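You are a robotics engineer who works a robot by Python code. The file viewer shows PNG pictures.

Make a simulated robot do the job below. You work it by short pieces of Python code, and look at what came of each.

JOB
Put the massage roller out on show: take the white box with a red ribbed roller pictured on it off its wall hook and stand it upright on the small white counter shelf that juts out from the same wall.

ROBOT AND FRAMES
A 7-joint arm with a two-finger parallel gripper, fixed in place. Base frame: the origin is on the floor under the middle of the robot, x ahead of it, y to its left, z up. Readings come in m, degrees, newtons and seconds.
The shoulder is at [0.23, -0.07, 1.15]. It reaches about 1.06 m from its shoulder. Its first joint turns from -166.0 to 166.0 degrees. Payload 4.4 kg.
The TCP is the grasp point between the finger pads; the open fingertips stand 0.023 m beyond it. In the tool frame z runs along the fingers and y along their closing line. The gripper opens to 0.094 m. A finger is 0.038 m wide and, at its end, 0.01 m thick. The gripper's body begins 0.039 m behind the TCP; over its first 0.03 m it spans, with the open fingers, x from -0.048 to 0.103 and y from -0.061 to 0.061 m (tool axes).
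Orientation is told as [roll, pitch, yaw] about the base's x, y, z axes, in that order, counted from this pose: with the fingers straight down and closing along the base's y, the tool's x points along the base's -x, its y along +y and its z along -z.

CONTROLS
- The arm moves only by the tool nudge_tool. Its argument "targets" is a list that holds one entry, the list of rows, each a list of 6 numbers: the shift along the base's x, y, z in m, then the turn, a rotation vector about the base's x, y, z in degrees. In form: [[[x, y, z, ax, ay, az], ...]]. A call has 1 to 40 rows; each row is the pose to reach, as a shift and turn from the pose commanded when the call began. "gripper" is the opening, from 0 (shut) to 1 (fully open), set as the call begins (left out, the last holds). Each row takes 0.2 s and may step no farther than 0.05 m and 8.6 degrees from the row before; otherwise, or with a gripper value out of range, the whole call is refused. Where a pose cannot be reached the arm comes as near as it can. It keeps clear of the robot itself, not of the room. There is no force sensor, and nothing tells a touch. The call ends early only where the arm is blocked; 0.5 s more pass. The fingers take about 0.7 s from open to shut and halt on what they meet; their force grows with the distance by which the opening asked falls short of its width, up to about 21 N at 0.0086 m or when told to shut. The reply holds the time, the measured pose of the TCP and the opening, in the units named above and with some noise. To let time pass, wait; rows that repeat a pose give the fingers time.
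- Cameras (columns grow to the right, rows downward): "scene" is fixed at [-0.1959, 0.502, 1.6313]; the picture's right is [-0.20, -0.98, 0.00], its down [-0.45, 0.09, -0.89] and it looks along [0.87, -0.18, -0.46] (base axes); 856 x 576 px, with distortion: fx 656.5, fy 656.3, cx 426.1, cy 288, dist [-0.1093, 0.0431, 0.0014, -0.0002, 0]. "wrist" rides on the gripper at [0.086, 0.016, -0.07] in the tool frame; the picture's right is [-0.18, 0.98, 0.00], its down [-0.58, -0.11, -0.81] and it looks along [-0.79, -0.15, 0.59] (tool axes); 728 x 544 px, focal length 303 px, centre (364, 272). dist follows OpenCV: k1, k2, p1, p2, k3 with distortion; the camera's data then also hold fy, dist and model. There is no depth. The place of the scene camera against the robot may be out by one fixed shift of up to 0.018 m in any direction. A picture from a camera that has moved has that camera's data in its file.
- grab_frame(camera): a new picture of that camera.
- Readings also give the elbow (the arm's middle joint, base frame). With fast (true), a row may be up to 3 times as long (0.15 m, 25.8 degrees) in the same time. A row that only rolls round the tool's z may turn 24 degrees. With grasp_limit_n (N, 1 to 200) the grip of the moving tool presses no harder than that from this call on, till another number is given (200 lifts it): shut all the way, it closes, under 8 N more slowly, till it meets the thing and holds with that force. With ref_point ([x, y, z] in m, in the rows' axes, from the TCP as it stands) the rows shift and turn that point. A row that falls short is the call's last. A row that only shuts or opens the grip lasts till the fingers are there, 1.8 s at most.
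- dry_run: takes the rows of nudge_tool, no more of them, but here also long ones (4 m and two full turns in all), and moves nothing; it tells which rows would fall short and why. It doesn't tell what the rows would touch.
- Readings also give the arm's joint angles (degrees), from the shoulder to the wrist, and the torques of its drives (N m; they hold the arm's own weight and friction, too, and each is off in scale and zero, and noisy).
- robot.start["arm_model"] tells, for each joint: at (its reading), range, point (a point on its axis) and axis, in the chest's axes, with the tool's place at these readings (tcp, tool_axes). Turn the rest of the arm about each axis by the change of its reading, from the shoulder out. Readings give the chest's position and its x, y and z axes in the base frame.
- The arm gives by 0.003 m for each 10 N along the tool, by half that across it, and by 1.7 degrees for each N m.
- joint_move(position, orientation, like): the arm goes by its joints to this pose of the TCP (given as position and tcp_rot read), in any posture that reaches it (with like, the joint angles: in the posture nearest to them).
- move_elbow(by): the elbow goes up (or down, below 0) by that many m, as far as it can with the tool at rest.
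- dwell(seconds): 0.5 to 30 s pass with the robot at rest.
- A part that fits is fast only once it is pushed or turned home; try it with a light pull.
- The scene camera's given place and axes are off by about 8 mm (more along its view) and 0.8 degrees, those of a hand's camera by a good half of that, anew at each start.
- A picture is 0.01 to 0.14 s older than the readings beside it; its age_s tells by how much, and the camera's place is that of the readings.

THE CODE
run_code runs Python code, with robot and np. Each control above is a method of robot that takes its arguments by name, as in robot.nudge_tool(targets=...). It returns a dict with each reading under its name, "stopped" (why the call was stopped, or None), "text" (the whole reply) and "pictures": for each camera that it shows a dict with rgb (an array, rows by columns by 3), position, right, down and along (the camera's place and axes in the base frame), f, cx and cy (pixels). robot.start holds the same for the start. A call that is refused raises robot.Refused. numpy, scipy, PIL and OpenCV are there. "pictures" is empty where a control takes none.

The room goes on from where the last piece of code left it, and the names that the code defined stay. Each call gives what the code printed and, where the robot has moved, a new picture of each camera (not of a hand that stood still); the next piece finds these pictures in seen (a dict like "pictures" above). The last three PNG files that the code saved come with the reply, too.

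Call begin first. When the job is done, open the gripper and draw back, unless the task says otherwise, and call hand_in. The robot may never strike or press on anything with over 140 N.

Request:
begin()

```text
The code runs in /workdir/runs/start0.
time_s: 0.0
position: [0.4581, 0.0933, 1.4858]
tcp_rot: [-0.1, 0.0, 0.0]
opening: 0.094
joint angles: [-25.8, -21.6, 6.4, 108.3, 2.3, 93.2, 31.9]
joint torques: [0.62, -2.75, -0.68, -11.91, 0.08, 0.06, -0.11]
elbow: [0.1065, -0.1248, 1.6004]
chest position: [0.2304, 0.0005, 1.1499]
chest axes: [[1.0, 0.0, -0.0008], [0.0, 1.0, 0.0002], [0.0008, -0.0002, 1.0]]
at 0 s; pictures: scene, wrist
```

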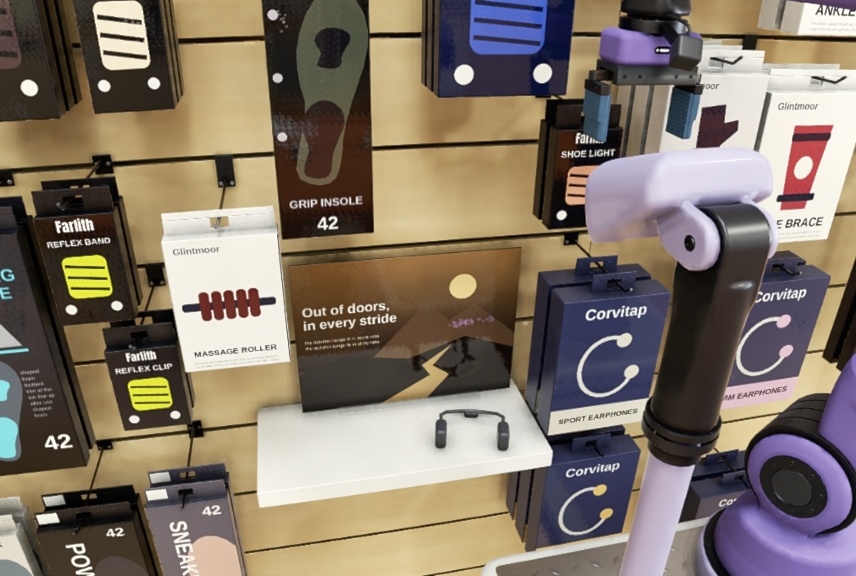

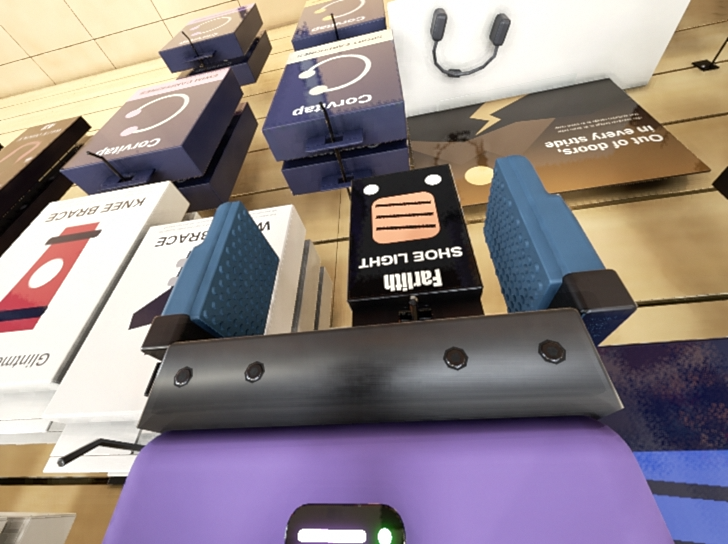

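```python
import numpy as np, cv2
from PIL import Image
s=robot.start
for k,v in s.items():
    if k!='pictures': print(k, v)
for c,p in s['pictures'].items():
    print(c,{k:(v if k!='rgb' else v.shape) for k,v in p.items()})
im=s['pictures']['scene']['rgb']
Image.fromarray(im[130:430,120:370]).resize((1000,1200),Image.LANCZOS).save('a.png')
Image.fromarray(im[220:540,230:590]).resize((1260,1120),Image.LANCZOS).save('b.png')
```

```text
stopped None
text time_s: 0.0
position: [0.4581, 0.0933, 1.4858]
tcp_rot: [-0.1, 0.0, 0.0]
opening: 0.094
joint angles: [-25.8, -21.6, 6.4, 108.3, 2.3, 93.2, 31.9]
joint torques: [0.62, -2.75, -0.68, -11.91, 0.08, 0.06, -0.11]
elbow: [0.1065, -0.1248, 1.6004]
chest position: [0.2304, 0.0005, 1.1499]
chest axes: [[1.0, 0.0, -0.0008], [0.0, 1.0, 0.0002], [0.0008, -0.0002, 1.0]]
time_s 0.0
position [0.4581, 0.0933, 1.4858]
tcp_rot [-0.1, 0.0, 0.0]
opening 0.094
joint angles [-25.8, -21.6, 6.4, 108.3, 2.3, 93.2, 31.9]
joint torques [0.62, -2.75, -0.68, -11.91, 0.08, 0.06, -0.11]
elbow [0.1065, -0.1248, 1.6004]
chest position [0.2304, 0.0005, 1.1499]
chest axes [[1.0, 0.0, -0.0008], [0.0, 1.0, 0.0002], [0.0008, -0.0002, 1.0]]
arm_model {'at': [-25.82, -21.61, 6.36, 108.25, 2.34, 93.24, 31.86], 'range': [[-164.0, 164.0], [-84.0, 118.0], [-147.0, 147.0], [2.0, 147.0], [-164.0, 164.0], [-115.0, 115.0], [-172.0, 172.0]], 'point': [[-0.0008, -0.0698, -0.1595], [-0.0009, -0.0698, 0.0005], [-0.0474, -0.0922, 0.1305], [-0.1232, -0.1235, 0.4493], [-0.0139, -0.0536, 0.4986], [0.2246, 0.0947, 0.5147], [0.2246, 0.0947, 0.4447]], 'axis': [[0.0008, -0.0002, -1.0], [-0.4355, 0.9002, -0.0005], [-0.3324, -0.1603, 0.9294], [-0.5255, 0.8498, -0.0414], [0.8479, 0.5271, 0.0571], [-0.5279, 0.8493, -0.0006], [0.0008, -0.0002, -1.0]], 'slides': [False, False, False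, False, False, False, False], 'tcp': [0.2247, 0.0946, 0.3377], 'tool_axes': [[-1.0, -0.0001, -0.0008], [-0.0001, 1.0, -0.0002], [0.0008, -0.0002, -1.0]]}
scene {'position': array([-0.1959,  0.502 ,  1.6313]), 'right': array([-0.2009, -0.9796,  0.    ]), 'down': array([-0.4468,  0.0916, -0.8899]), 'along': array([ 0.8718, -0.1788, -0.4561]), 'f': 656.5, 'cx': 426.1, 'cy': 288.0, 'fy': 656.3, 'dist': array([-0.1093,  0.0431,  0.0014, -0.0002,  0.    ]), 'model': 'radial', 'age_s': 0.024, 'rgb': (576, 856, 3)}
wrist {'position': array([0.3714, 0.1099, 1.5555]), 'right': array([ 1.834e-01,  9.830e-01, -2.000e-04]), 'down': array([ 0.5825, -0.1085,  0.8056]), 'along': array([ 0.7919, -0.1479, -0.5925]), 'f': 303.0, 'cx': 364.0, 'cy': 272.0, 'age_s': 0.016, 'rgb': (544, 728, 3)}
at 0 s; pictures: a.png, b.png
```

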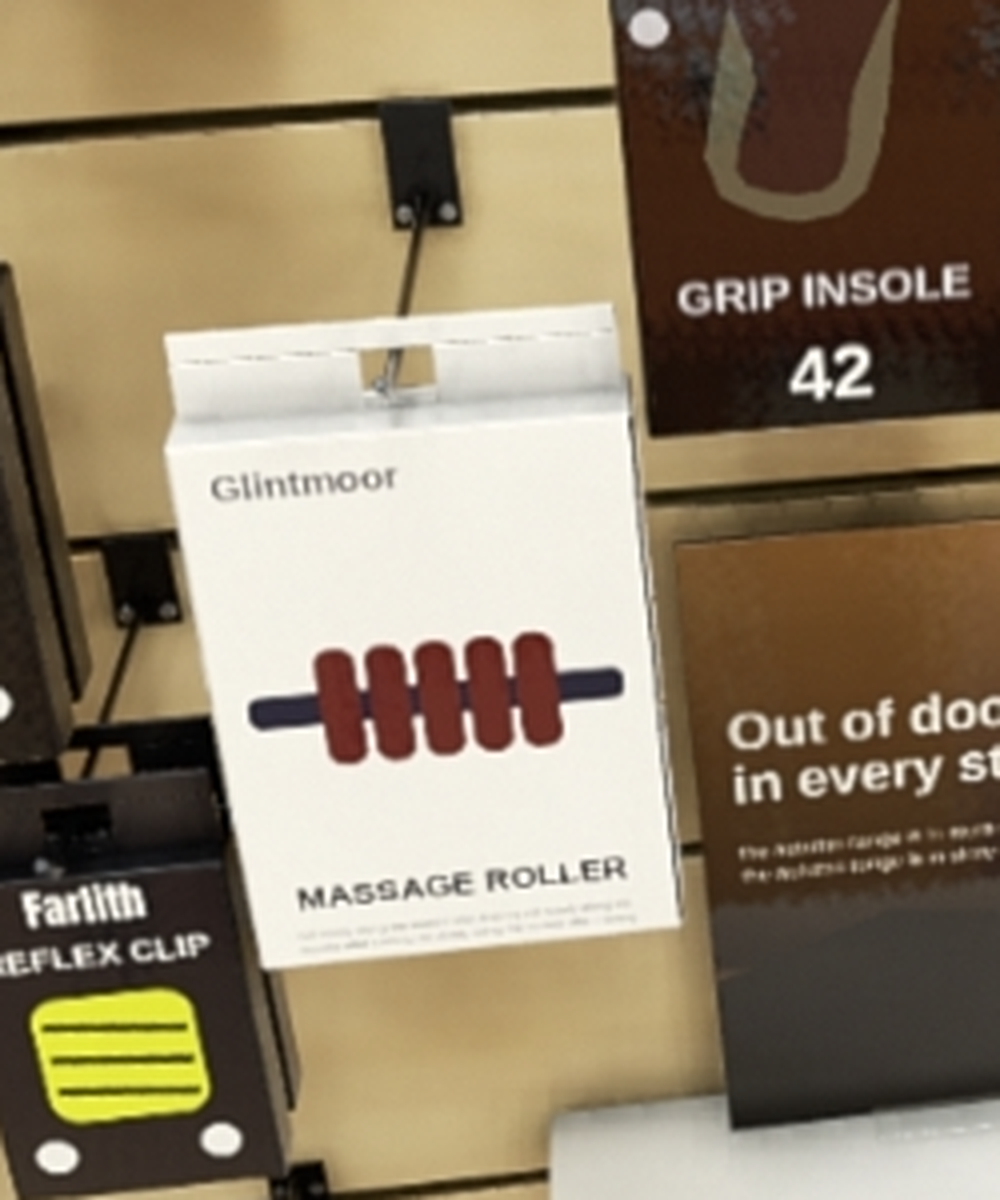

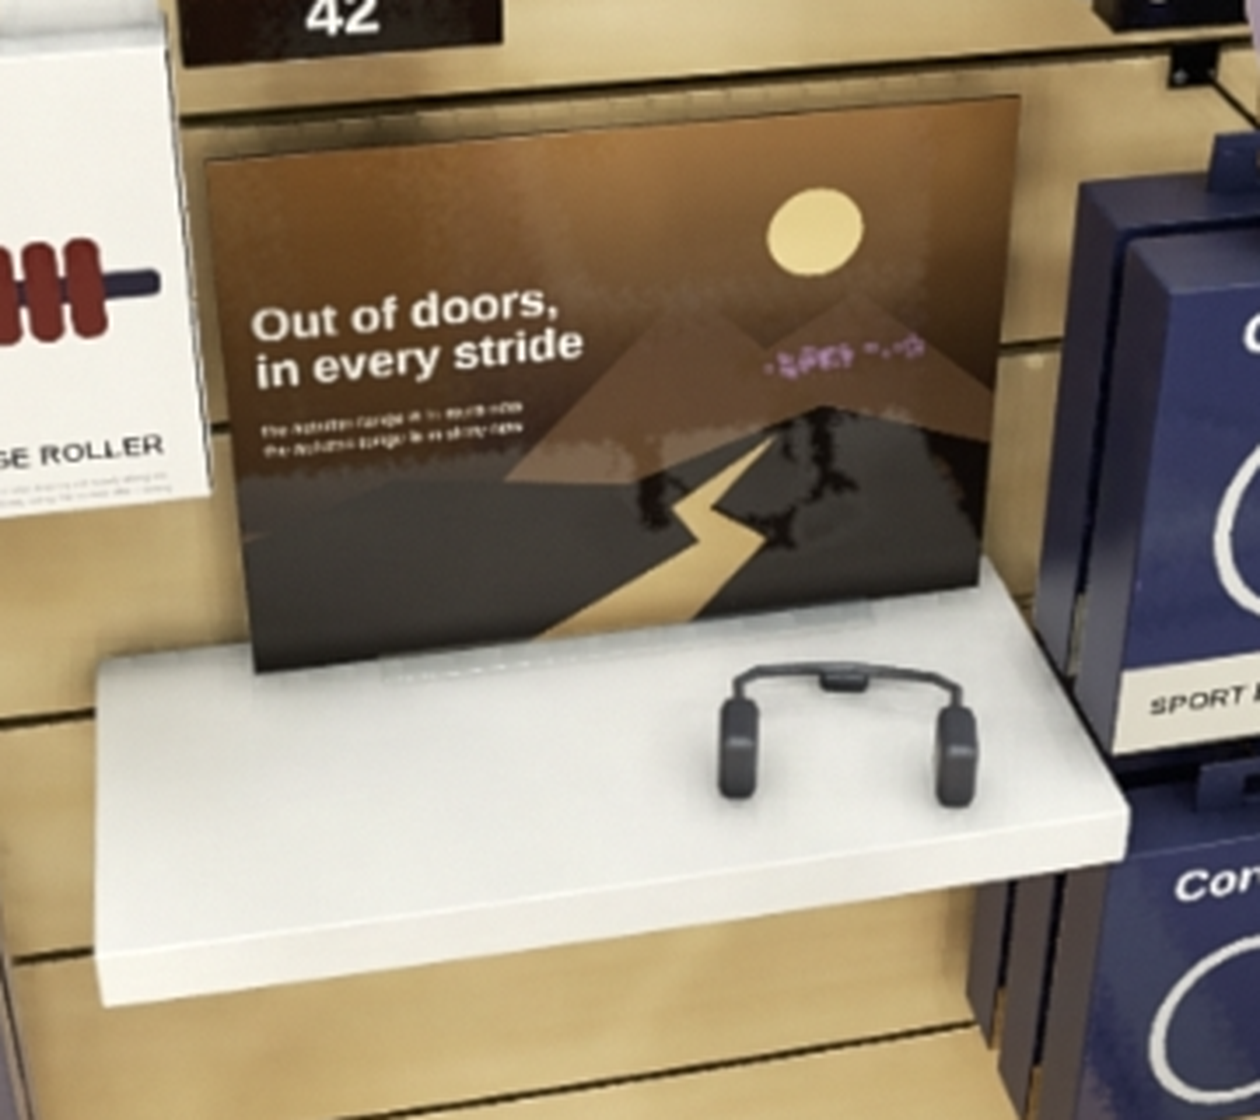

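```python
from scipy.spatial.transform import Rotation as Rot
def ray(p,u,v):
    if 'dist' in p and p.get('dist') is not None:
        K=np.array([[p['f'],0,p['cx']],[0,p.get('fy',p['f']),p['cy']],[0,0,1]])
        x,y=cv2.undistortPoints(np.array([[[u,v]]],float),K,np.array(p['dist'],float))[0,0]
    else:
        x,y=(u-p['cx'])/p['f'],(v-p['cy'])/p['f']
    d=x*np.array(p['right'])+y*np.array(p['down'])+np.array(p['along'])
    return np.array(p['position'],float),d/np.linalg.norm(d)
def tri(*obs):
    A=np.zeros((3,3));b=np.zeros(3);rs=[]
    for p,u,v in obs:
        o,d=ray(p,u,v);M=np.eye(3)-np.outer(d,d);A+=M;b+=M@o;rs.append((o,M))
    X=np.linalg.solve(A,b)
    return X.round(4),[round(float(np.linalg.norm(M@(X-o))),4) for o,M in rs]
def proj(p,X):
    X=np.atleast_2d(X)-p['position']
    c=np.stack([X@p['right'],X@p['down'],X@p['along']],1)
    if 'dist' in p and p.get('dist') is not None:
        K=np.array([[p['f'],0,p['cx']],[0,p.get('fy',p['f']),p['cy']],[0,0,1]])
        return cv2.projectPoints(c,np.zeros(3),np.zeros(3),K,np.array(p['dist'],float))[0][:,0]
    return np.stack([p['cx']+p['f']*c[:,0]/c[:,2],p['cy']+p['f']*c[:,1]/c[:,2]],1)
def hit(p,u,v,ax,val):
    o,d=ray(p,u,v);return (o+d*(val-o[ax])/d[ax]).round(4)
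def crop(p,x0,y0,x1,y1,name,k=4):
    im=p['rgb'] if isinstance(p,dict) else p
    Image.fromarray(im[y0:y1,x0:x1]).resize(((x1-x0)*k,(y1-y0)*k),Image.BICUBIC).save(name)
S0=s['pictures']['scene'];W0=s['pictures']['wrist']
for n,a,b in [('sun',(462,286),(479,175)),('poster TL',(289,266),(711,171)),('poster BL',(303,412),(610,78)),('ear L',(441,434),(499,28)),('ear R',(503,436),(439,22)),('shelf back L',(258,409),(652,84)),('shoe dot',(562,215),(433,180)),('corv TL',(564,303),(407,140))]:
    print(n,tri((S0,*a),(W0,*b)))
```

```text
sun (array([0.7111, 0.2469, 1.1433]), [0.0132, 0.0132])
poster TL (array([0.7   , 0.5221, 1.2135]), [0.0069, 0.0069])
poster BL (array([0.6947, 0.52  , 0.9437]), [0.0125, 0.0125])
ear L (array([0.5766, 0.3058, 0.9583]), [0.0163, 0.0163])
ear R (array([0.5503, 0.2117, 0.9612]), [0.017, 0.017])
shelf back L (array([0.7165, 0.5964, 0.9466]), [0.0097, 0.0097])
shoe dot (array([0.571 , 0.1495, 1.3133]), [0.0106, 0.0106])
corv TL (array([0.6054, 0.1264, 1.1649]), [0.0005, 0.0005])
at 0 s; pictures: none, as the robot has not moved
```

```python
R0=np.diag([-1.,1,-1])
def rpy2R(r): return Rot.from_euler('xyz',r,degrees=True).as_matrix()@R0
def R2rpy(R): return Rot.from_matrix(R@R0).as_euler('xyz',degrees=True)
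cmd={'p':np.array([0.4578,0.0936,1.4857]),'R':rpy2R([0,0,0])}
last={'r':s}
def rows_to(wps,step=0.03,astep=5):
    rows=[];p0=cmd['p'];Ra=cmd['R'];pp,RR=p0,Ra
    for p,R in wps:
        p=np.array(p,float); R=RR if R is None else R
        rv=Rot.from_matrix(R@RR.T).as_rotvec()
        n=max(1,int(np.ceil(max(np.linalg.norm(p-pp)/step,np.degrees(np.linalg.norm(rv))/astep))))
        for i in range(1,n+1):
            t=i/n;q=pp+(p-pp)*t;Q=Rot.from_rotvec(rv*t).as_matrix()@RR
            rows.append([float(x) for x in list(q-p0)+list(Rot.from_matrix(Q@Ra.T).as_rotvec(degrees=True))])
        pp,RR=p,R
    return rows,pp,RR
def show(r):
    print({k:r.get(k) for k in ['time_s','position','tcp_rot','opening','joint angles','joint torques','elbow','stopped']})
def go(wps,step=0.03,astep=5,**kw):
    rows,pp,RR=rows_to(wps,step,astep)
    assert len(rows)<=40,len(rows)
    r=robot.nudge_tool(targets=[rows],**kw)
    cmd['p'],cmd['R']=pp,RR
    last['r']=r;show(r)
    e=np.array(r['position'])-pp; ea=np.degrees(np.linalg.norm(Rot.from_matrix(rpy2R(r['tcp_rot'])@RR.T).as_rotvec()))
    print('err',e.round(4),round(ea,2))
    if r['stopped'] or np.linalg.norm(e)>0.008: print('!!!',r['text'])
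    return r
def dry(wps,step=0.15,astep=20):
    rows,pp,RR=rows_to(wps,step,astep)
    r=robot.dry_run(targets=[rows]);print(r['text']);return r
for u,v in [(162,243),(276,231),(186,372),(290,361)]:
    print(hit(S0,u,v,0,0.58))
for u,v in [(258,409),(258,494),(552,450),(512,380)]:
    print(hit(S0,u,v,2,0.95))
dry([([0.40,0.2,1.486],None),([0.36,0.55,1.45],None)])
```

```text
[0.58   0.672  1.3212]
[0.58   0.5333 1.3247]
[0.58   0.674  1.1321]
[0.58   0.534  1.1322]
[0.7253 0.6024 0.95  ]
[0.5239 0.599  0.95  ]
[0.5294 0.1545 0.95  ]
[0.7214 0.1567 0.95  ]
every row is in reach
at 0 s; pictures: scene, wrist
```

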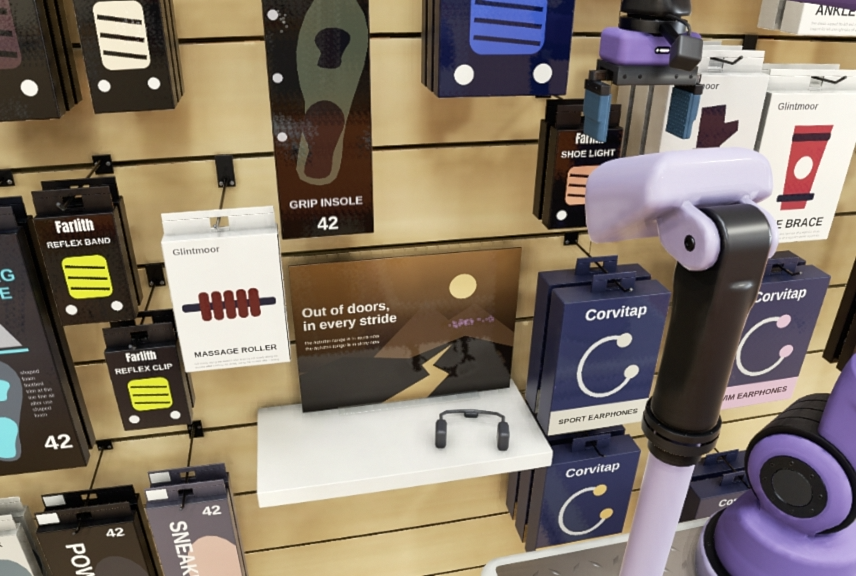

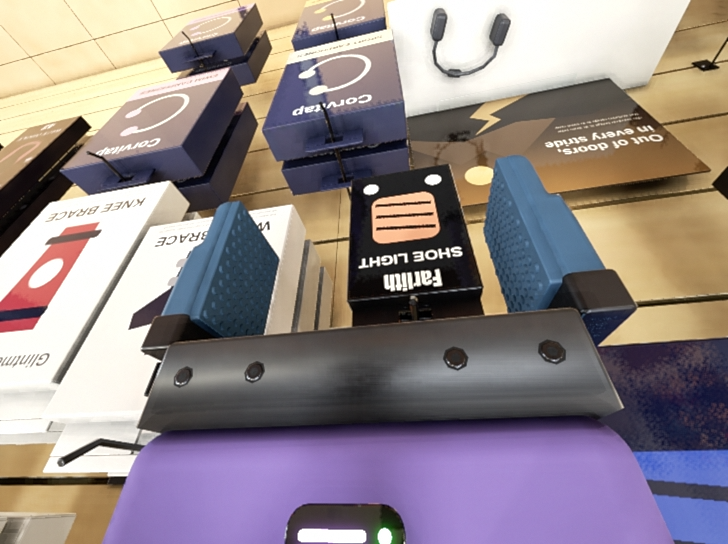

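```python
r=go([([0.41,0.2,1.486],None),([0.38,0.42,1.46],None)])
W1=robot.grab_frame(camera='wrist')['pictures']['wrist']
r=go([([0.38,0.60,1.46],None)])
W2=robot.grab_frame(camera='wrist')['pictures']['wrist']
Image.fromarray(W1['rgb'][::-1,::-1]).save('a.png')
```

```text
{'time_s': 3.6, 'position': [0.38, 0.4203, 1.4615], 'tcp_rot': [-0.1, 0.1, 0.0], 'opening': 0.094, 'joint angles': [-38.7, 8.5, 39.9, 84.7, -5.4, 88.8, 78.5], 'joint torques': [-0.36, -17.53, 1.3, -12.08, 0.07, 0.02, -0.07], 'elbow': [0.2931, 0.0132, 1.6059], 'stopped': None}
err [0.     0.0003 0.0015] 0.14
{'time_s': 5.5, 'position': [0.3782, 0.6003, 1.4621], 'tcp_rot': [-0.2, 0.1, 0.0], 'opening': 0.094, 'joint angles': [-61.8, 35.9, 37.2, 45.8, -21.3, 103.3, 88.2], 'joint torques': [0.68, -35.44, 3.81, -10.59, 0.1, -0.01, -0.13], 'elbow': [0.3498, 0.2039, 1.5098], 'stopped': None}
err [-0.0018  0.0003  0.0021] 0.22
at 6 s; pictures: scene, wrist, a.png
```

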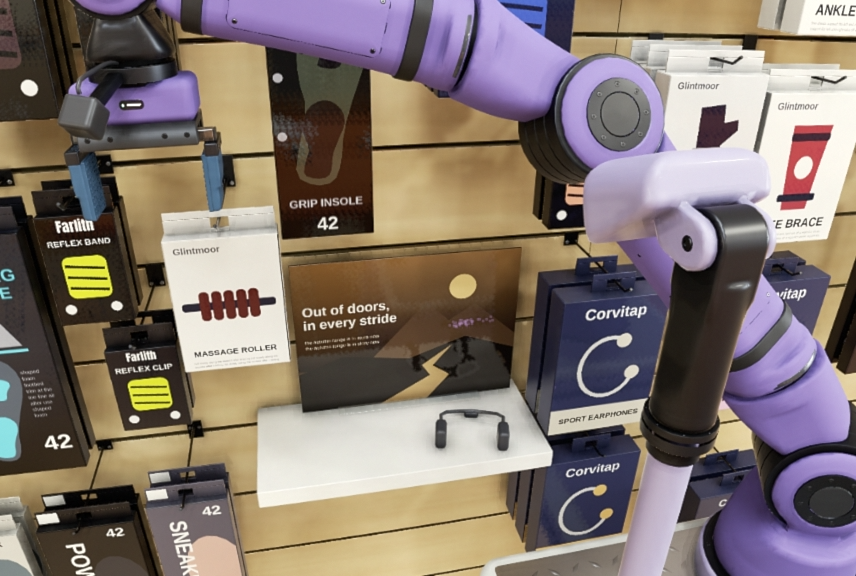

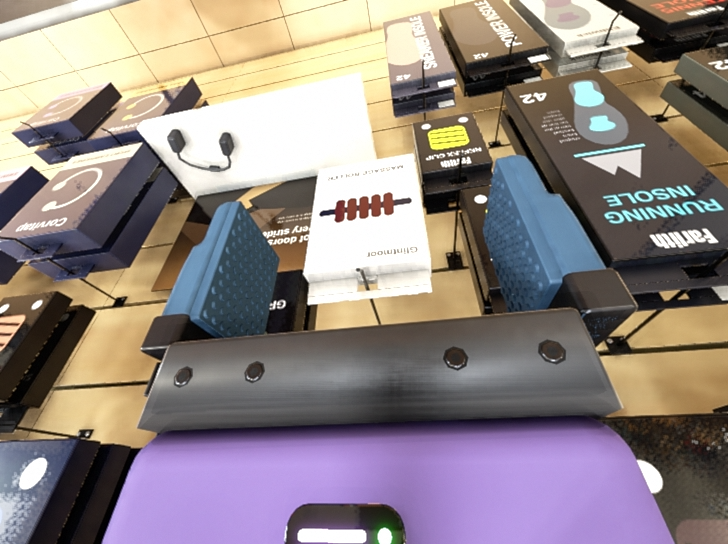

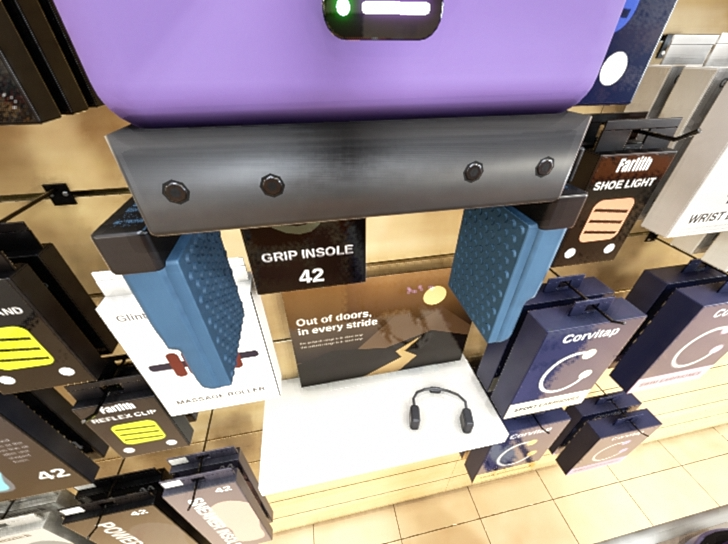

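```python
r=go([([0.40,0.52,1.36],rpy2R([0,-10,20]))])
W3=robot.grab_frame(camera='wrist')['pictures']['wrist']
r=go([([0.42,0.42,1.34],rpy2R([0,-10,50]))])
W4=robot.grab_frame(camera='wrist')['pictures']['wrist']
Image.fromarray(W3['rgb'][::-1,::-1]).save('a.png')
```

```text
{'time_s': 7.0, 'position': [0.3967, 0.5208, 1.3609], 'tcp_rot': [-0.2, -10.1, 19.9], 'opening': 0.094, 'joint angles': [-48.0, 21.4, 39.7, 84.2, -23.5, 75.9, 70.4], 'joint torques': [0.65, -26.09, 3.37, -12.37, -0.02, 0.16, -0.03], 'elbow': [0.3453, 0.0979, 1.57], 'stopped': None}
err [-0.0033  0.0008  0.0009] 0.26
{'time_s': 8.6, 'position': [0.4178, 0.4222, 1.3415], 'tcp_rot': [0.2, -10.1, 50.2], 'opening': 0.094, 'joint angles': [-29.7, 8.2, 45.2, 102.8, -11.0, 62.4, 28.2], 'joint torques': [0.13, -16.54, 0.96, -12.42, -0.11, 0.07, -0.13], 'elbow': [0.3, 0.0026, 1.6074], 'stopped': None}
err [-0.0022  0.0022  0.0015] 0.32
at 9 s; pictures: scene, wrist, a.png
```

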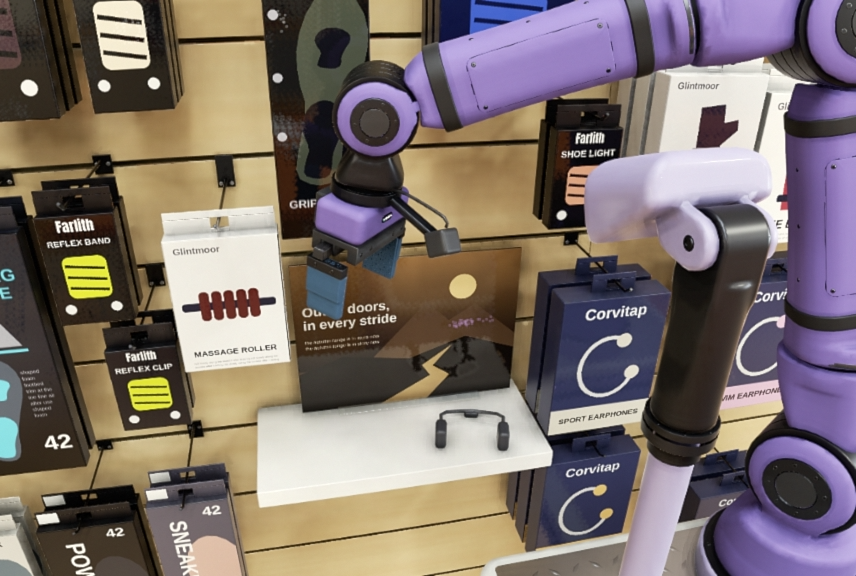

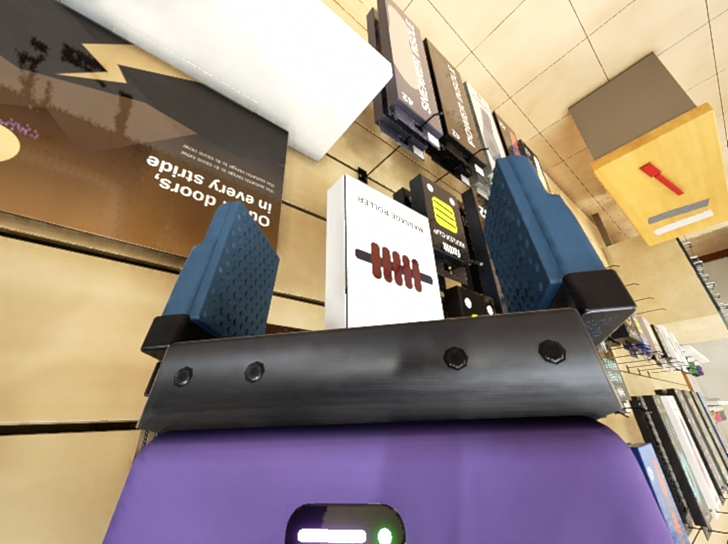

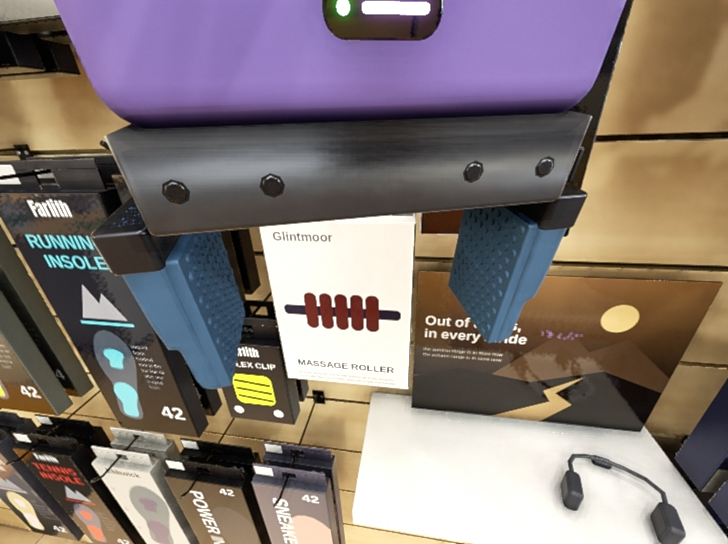

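```python
r=go([([0.43,0.44,1.36],rpy2R([0,-35,50]))])
W5=robot.grab_frame(camera='wrist')['pictures']['wrist']
crop(W2,280,130,460,330,'a.png',6)
crop(W4,300,150,480,350,'b.png',6)
```

```text
{'time_s': 10.3, 'position': [0.4285, 0.4413, 1.362], 'tcp_rot': [0.0, -34.9, 50.0], 'opening': 0.094, 'joint angles': [-30.3, 1.5, 43.6, 109.7, -23.1, 38.7, 37.8], 'joint torques': [0.15, -13.48, 0.63, -12.76, -0.2, -0.29, -0.09], 'elbow': [0.2506, -0.026, 1.6134], 'stopped': None}
err [-0.0015  0.0013  0.002 ] 0.1
at 10 s; pictures: scene, wrist, a.png, b.png
```

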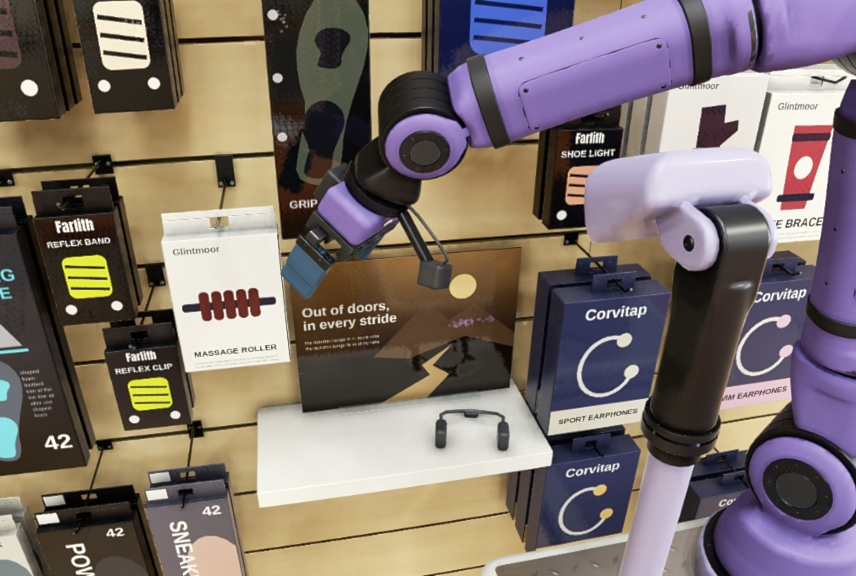

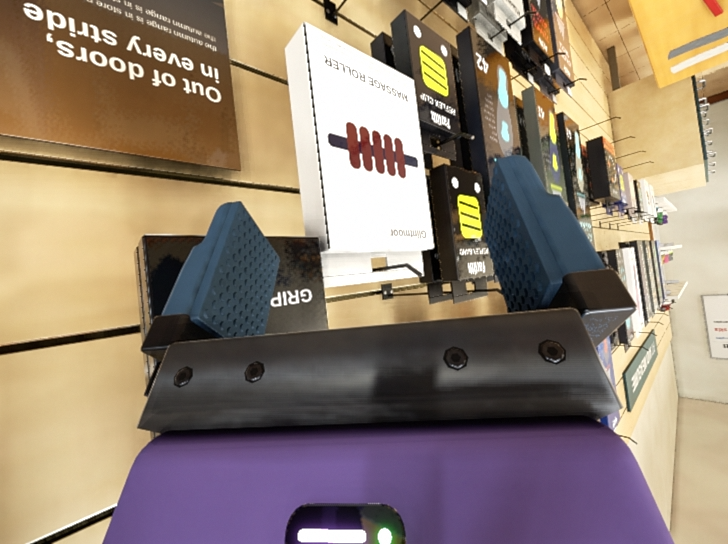

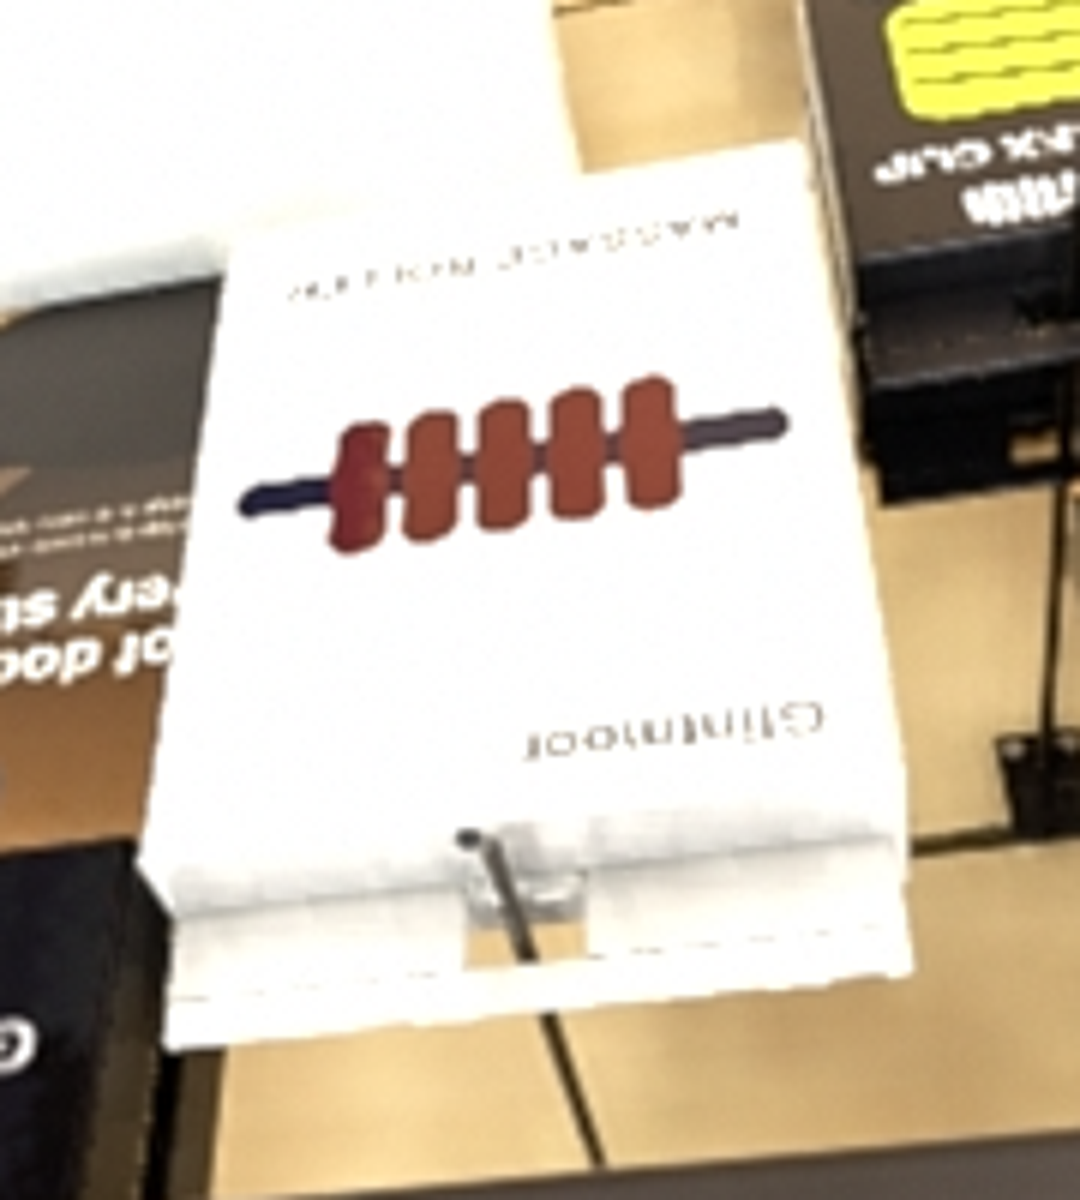

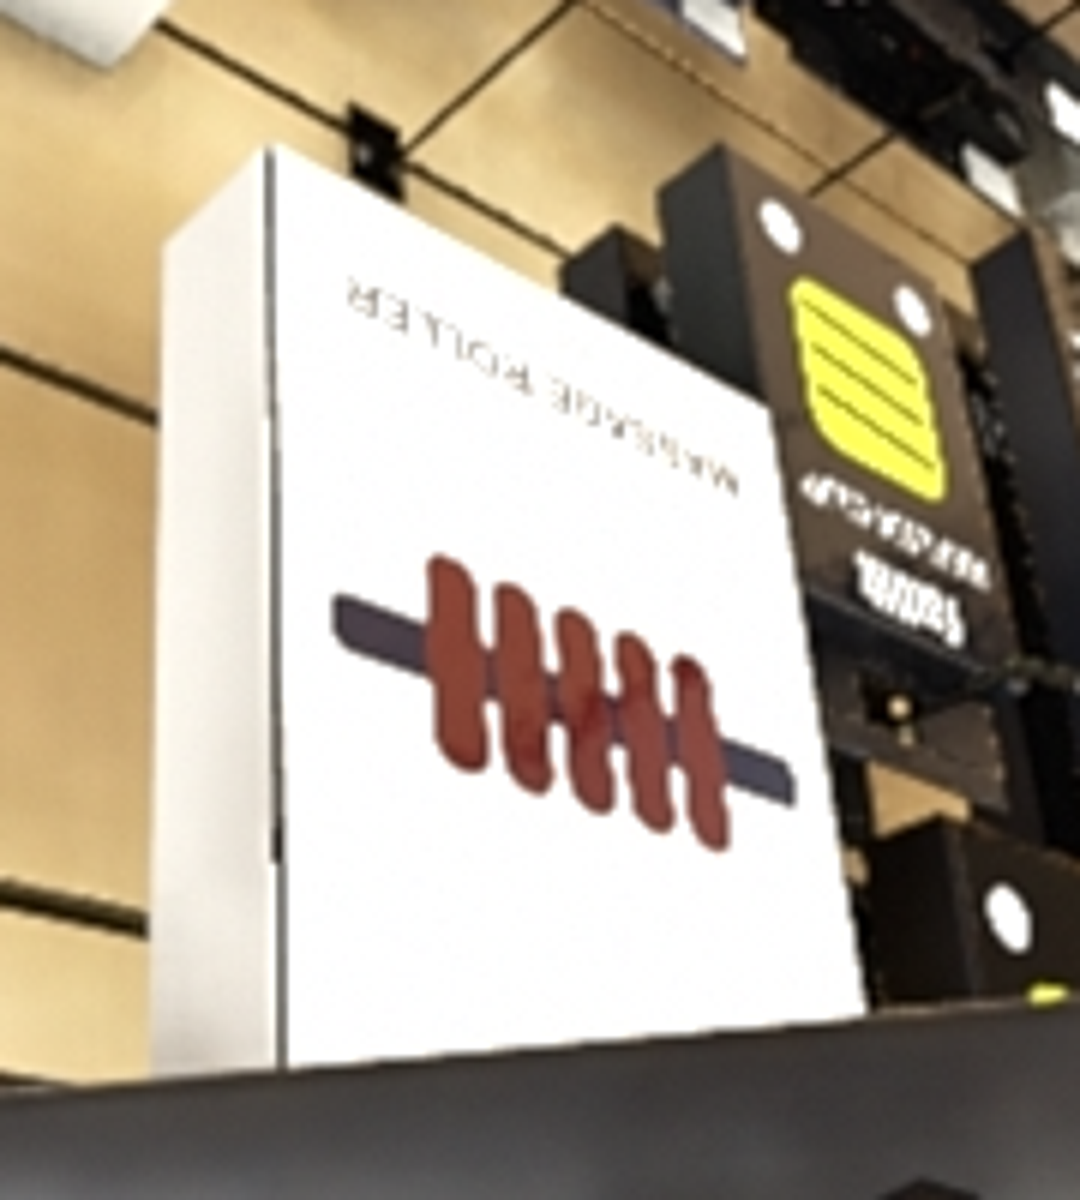

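```python
crop(W5,290,210,450,310,'a.png',8)
crop(W5,270,0,450,150,'b.png',6)
crop(W3,300,140,480,340,'c.png',6)
```

```text
at 10 s; pictures: a.png, b.png, c.png
```

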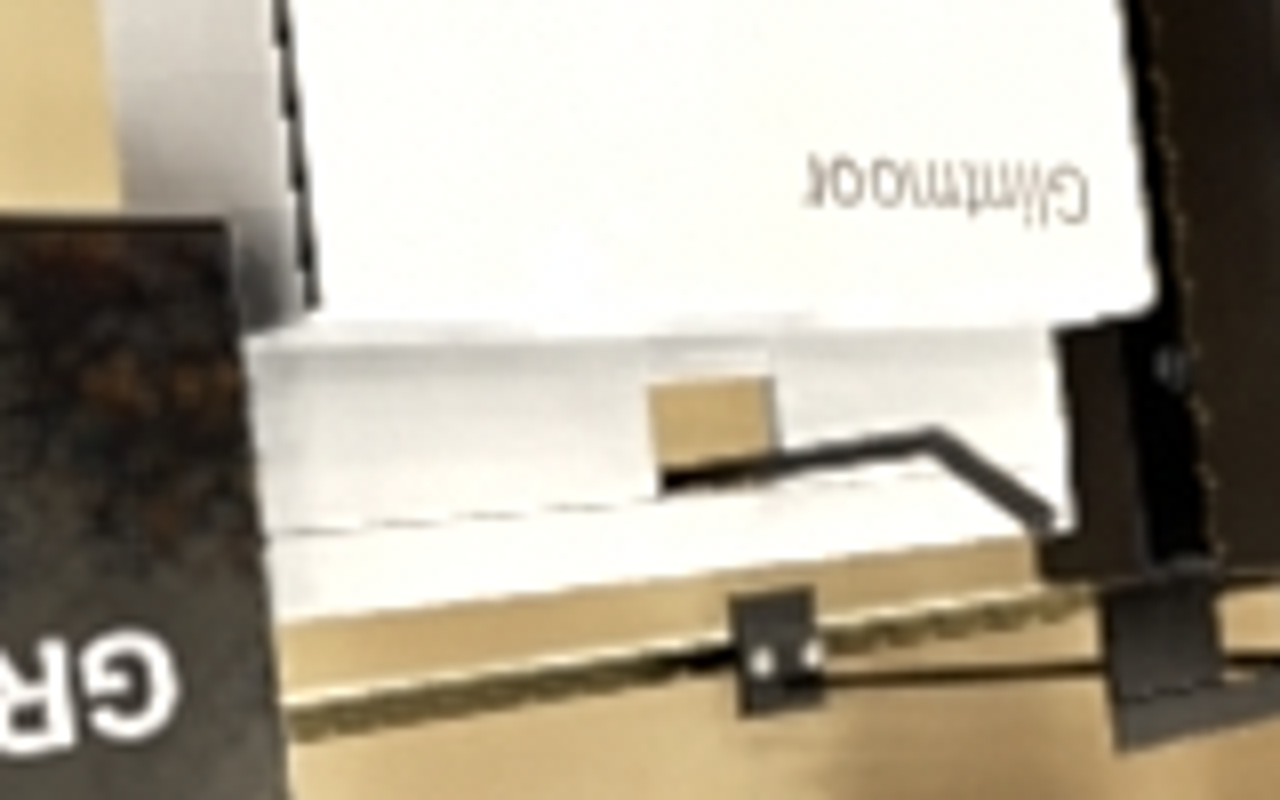

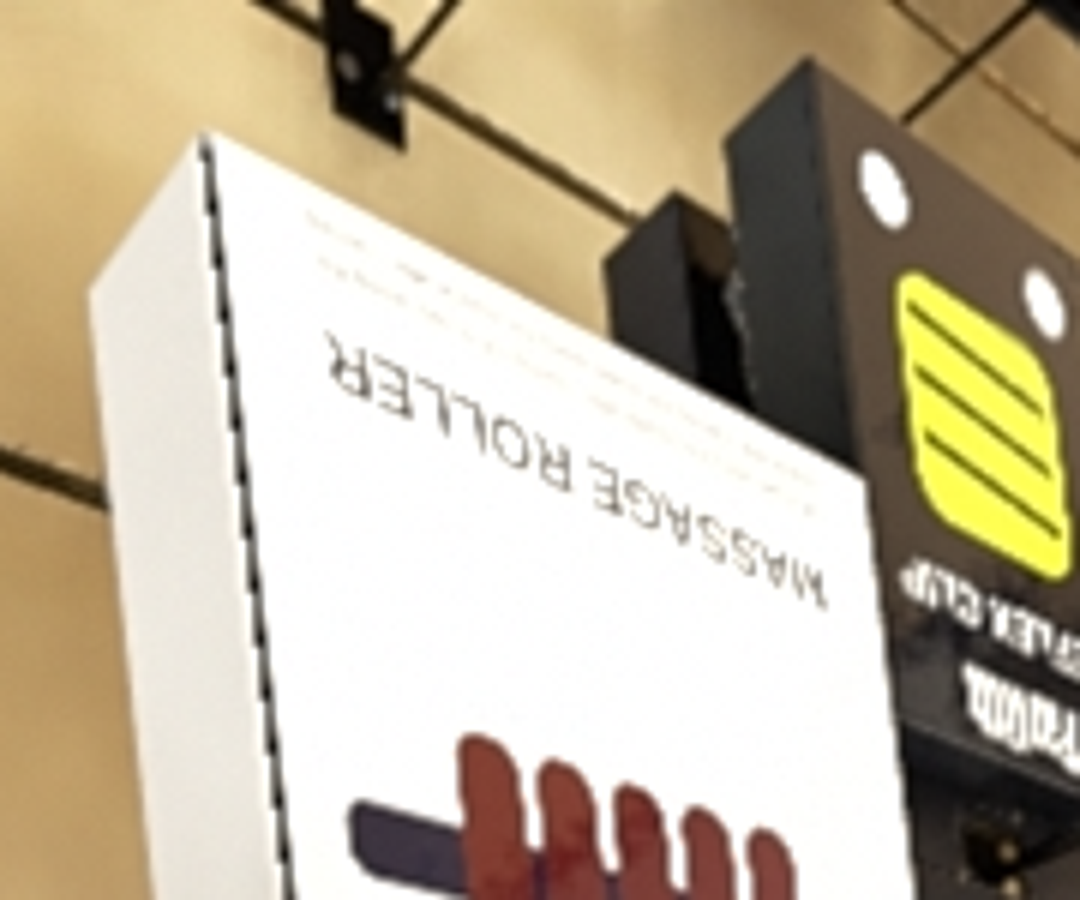

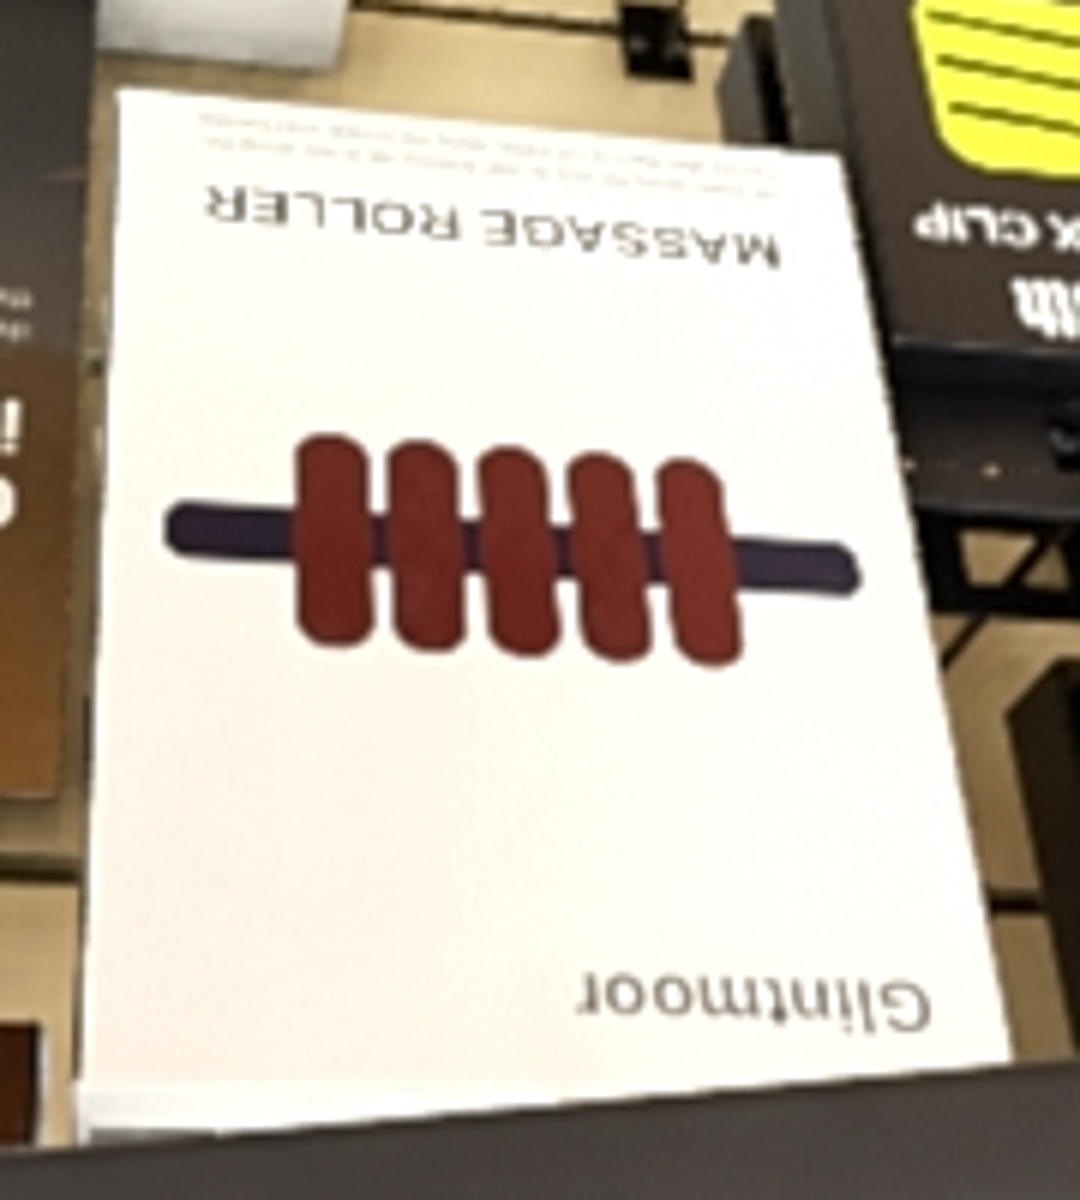

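```python
def C(p,x0,y0,k): return lambda X,Y:(p,x0+X/k,y0+Y/k)
w2=C(W2,280,130,6);w3=C(W3,300,140,6);w4=C(W4,300,150,6);w5a=C(W5,290,210,8);w5b=C(W5,270,0,6);sa=C(S0,120,130,4);sb=C(S0,230,220,3.5)
def F(p,u,v): return (p,728-u,544-v)
pts={
'FBR':[w3(118,90),w4(270,147),w5b(205,133),F(W1,280,397)],
'FBL':[w2(802,138),w3(840,157),w4(770,408),w5b(865,482),F(W1,171,416)],
'FTR':[w2(138,868),w3(80,1085),w5a(310,312)],
'tabTL':[w2(913,972),w5a(1075,528),F(W1,92,273)],
'hR':[w2(238,505),w3(165,528),w4(333,612),w5b(350,830)],
'hL':[w2(790,422),w3(862,570),w4(796,790)],
'slotTR':[w2(465,968),w5a(660,495)],
'tip':[w2(468,837),w5a(1048,522)],
'bend':[w2(488,845),w5a(932,437)],
'sun':[(W0,479,175),F(W1,434,295),F(W3,620,318)],
'postTL':[(W0,711,171),(W5,241,170),F(W3,419,271)],
'postBL':[(W0,610,78),F(W1,302,386),F(W3,412,407),(W4,288,132)],
'postBR':[F(W1,461,360),F(W3,641,431),(W2,195,196)],
'shelfFL':[F(W1,261,494),F(W3,353,524),(W4,392,66),(W2,360,73)],
'shelfFR':[F(W1,510,441),(W2,136,123)],
'shelfBL':[F(W3,371,393),(W4,318,161),(W0,652,84)],
'earL':[(W0,499,28),F(W1,414,417),(W2,225,144),F(W3,572,489)],
'gripBL':[F(W1,257,293),(W5,318,237),F(W3,422,233)],
'gripBR':[F(W1,365,283),(W5,143,235)],
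}
P={}
for k,v in pts.items():
    P[k],e=tri(*v);print(k,P[k],e)
```

```text
FBR [0.5387 0.5029 1.1554] [0.0009, 0.0007, 0.0008, 0.0006]
FBL [0.5367 0.6381 1.1551] [0.0018, 0.001, 0.0012, 0.0002, 0.0006]
FTR [0.5396 0.5026 1.34  ] [0.0027, 0.0019, 0.0008]
tabTL [0.5526 0.6346 1.3698] [0.0018, 0.0017, 0.0009]
hR [0.5375 0.5127 1.2498] [0.0024, 0.0009, 0.0011, 0.0005]
hL [0.536  0.6268 1.2504] [0.0021, 0.0017, 0.0005]
slotTR [0.5533 0.5592 1.3606] [0.0012, 0.0012]
tip [0.5053 0.5694 1.3687] [0.0012, 0.0012]
bend [0.5205 0.5697 1.3585] [0.0018, 0.0018]
sun [0.6827 0.2301 1.1678] [0.003, 0.0027, 0.0012]
postTL [0.6786 0.4948 1.2279] [0.0005, 0.0012, 0.0009]
postBL [0.6766 0.4936 0.9642] [0.0021, 0.0027, 0.0017, 0.0023]
postBR [0.6755 0.1429 0.9716] [0.0004, 0.0019, 0.0021]
shelfFL [0.5079 0.5672 0.9331] [0.0024, 0.0037, 0.0006, 0.0022]
shelfFR [0.5071 0.1221 0.9506] [0.002, 0.002]
shelfBL [0.6979 0.5678 0.9644] [0.0032, 0.0053, 0.0032]
earL [0.564  0.2873 0.9795] [0.0049, 0.0029, 0.0027, 0.0007]
gripBL [0.5462 0.4982 1.3289] [0.0012, 0.0005, 0.0013]
gripBR [0.5436 0.3862 1.3297] [0.0009, 0.0009]
at 10 s; pictures: none, as the robot has not moved
```

```python
print('BBR',hit(*w4(163,247),1,0.503),hit(*w5b(90,290),1,0.503),hit(*w4(270,147),1,0.503),hit(*w5b(205,133),1,0.503))
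print('BBR z',hit(*w4(163,247),2,1.1554),hit(*w5b(90,290),2,1.1554))
for n,a in [('slotTR',(660,495)),('slotBR',(648,385)),('slotBL',(772,377)),('tabbase',(500,338)),('tabtop',(700,575))]:
    print(n,hit(*w5a(*a),0,0.5535))
for a in [(800,462),(932,437),(1048,522)]: print('hook',hit(*w5a(*a),1,0.5696))
RA=rpy2R([0,-90,90]);print(RA.round(2))
r=dry([([0.40,0.45,1.30],rpy2R([0,-60,70])),([0.40,0.45,1.27],RA),([0.555,0.45,1.27],RA),([0.555,0.535,1.27],RA),([0.44,0.535,1.28],RA),([0.44,0.445,1.12],RA),([0.58,0.445,1.08],RA)])
print([k for k in r])
```

```text
BBR [0.573  0.503  1.1553] [0.5737 0.503  1.1539] [0.5387 0.503  1.1561] [0.5402 0.503  1.1546]
BBR z [0.5729 0.5029 1.1554] [0.5721 0.502  1.1554]
slotTR [0.5535 0.5603 1.3596]
slotBR [0.5535 0.5603 1.3466]
slotBL [0.5535 0.5814 1.3462]
tabbase [0.5535 0.5385 1.3406]
tabtop [0.5535 0.5654 1.3695]
hook [0.5392 0.5696 1.3577]
hook [0.5189 0.5696 1.3571]
hook [0.5044 0.5696 1.3678]
[[ 0. -1.  0.]
 [-0.  0.  1.]
 [-1.  0. -0.]]
every row is in reach
['stopped', 'text', 'every row is in reach', 'pictures']
at 10 s; pictures: scene, wrist
```

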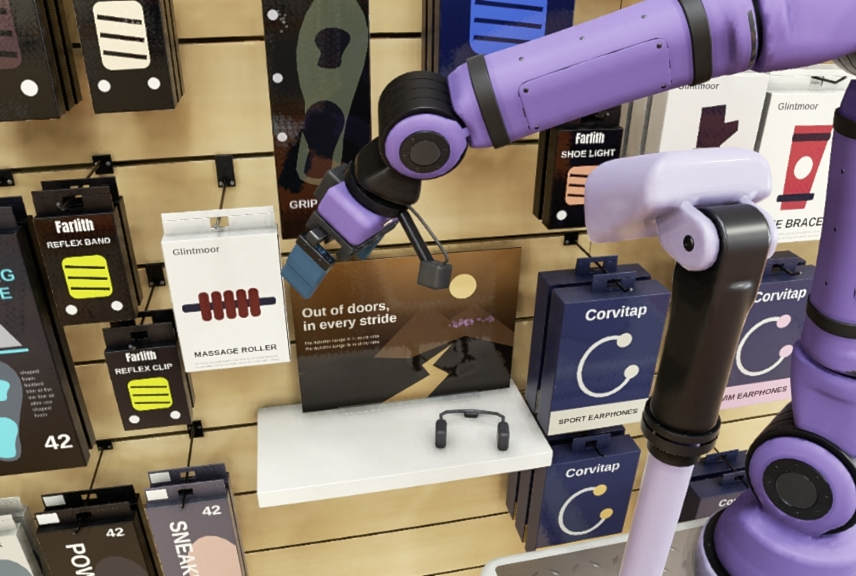

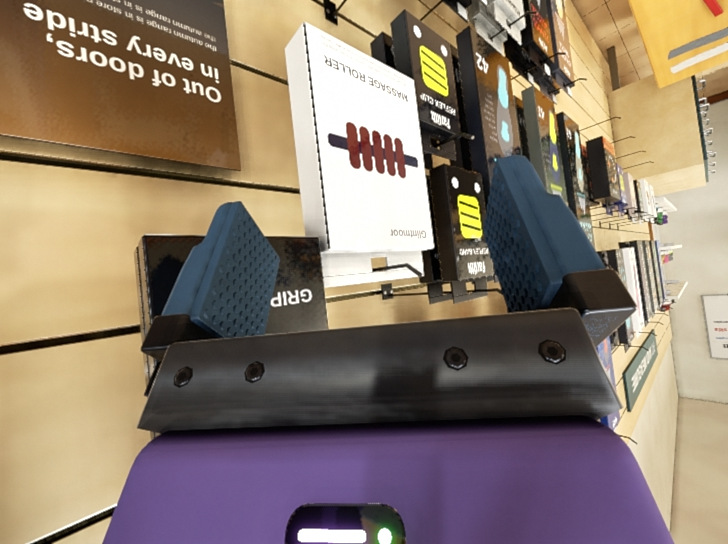

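```python
RA=rpy2R([0,-90,90])
r=go([([0.39,0.48,1.36],rpy2R([0,-60,70])),([0.36,0.52,1.40],RA)])
Sa=robot.grab_frame(camera='scene')['pictures']['scene']
Wa=robot.grab_frame(camera='wrist')['pictures']['wrist']
Rv=Rot.from_euler('y',22,degrees=True).as_matrix()@RA
r=go([([0.36,0.52,1.40],Rv)])
Sb=robot.grab_frame(camera='scene')['pictures']['scene']
crop(Sb,220,150,520,400,'a.png',4)
crop(Sa,220,150,520,400,'b.png',4)
```

```text
{'time_s': 14.7, 'position': [0.3592, 0.5219, 1.3996], 'tcp_rot': [81.9, -89.7, 8.0], 'opening': 0.094, 'joint angles': [37.0, -15.2, 100.7, 122.2, -34.9, -47.9, 41.8], 'joint torques': [-0.26, 11.9, -4.34, -11.19, 0.47, -0.84, -0.1], 'elbow': [0.151, 0.0435, 1.5982], 'stopped': None}
err [-0.0008  0.0019 -0.0004] 0.32
{'time_s': 16.1, 'position': [0.3595, 0.5215, 1.3999], 'tcp_rot': [89.8, -67.9, 0.3], 'opening': 0.094, 'joint angles': [40.8, -11.4, 107.0, 122.2, -33.5, -45.4, 58.9], 'joint torques': [0.37, 11.65, -2.89, -11.85, 0.5, -0.89, -0.22], 'elbow': [0.1788, 0.0287, 1.6085], 'stopped': None}
err [-0.0005  0.0015 -0.0001] 0.17
at 16 s; pictures: scene, wrist, a.png, b.png
```

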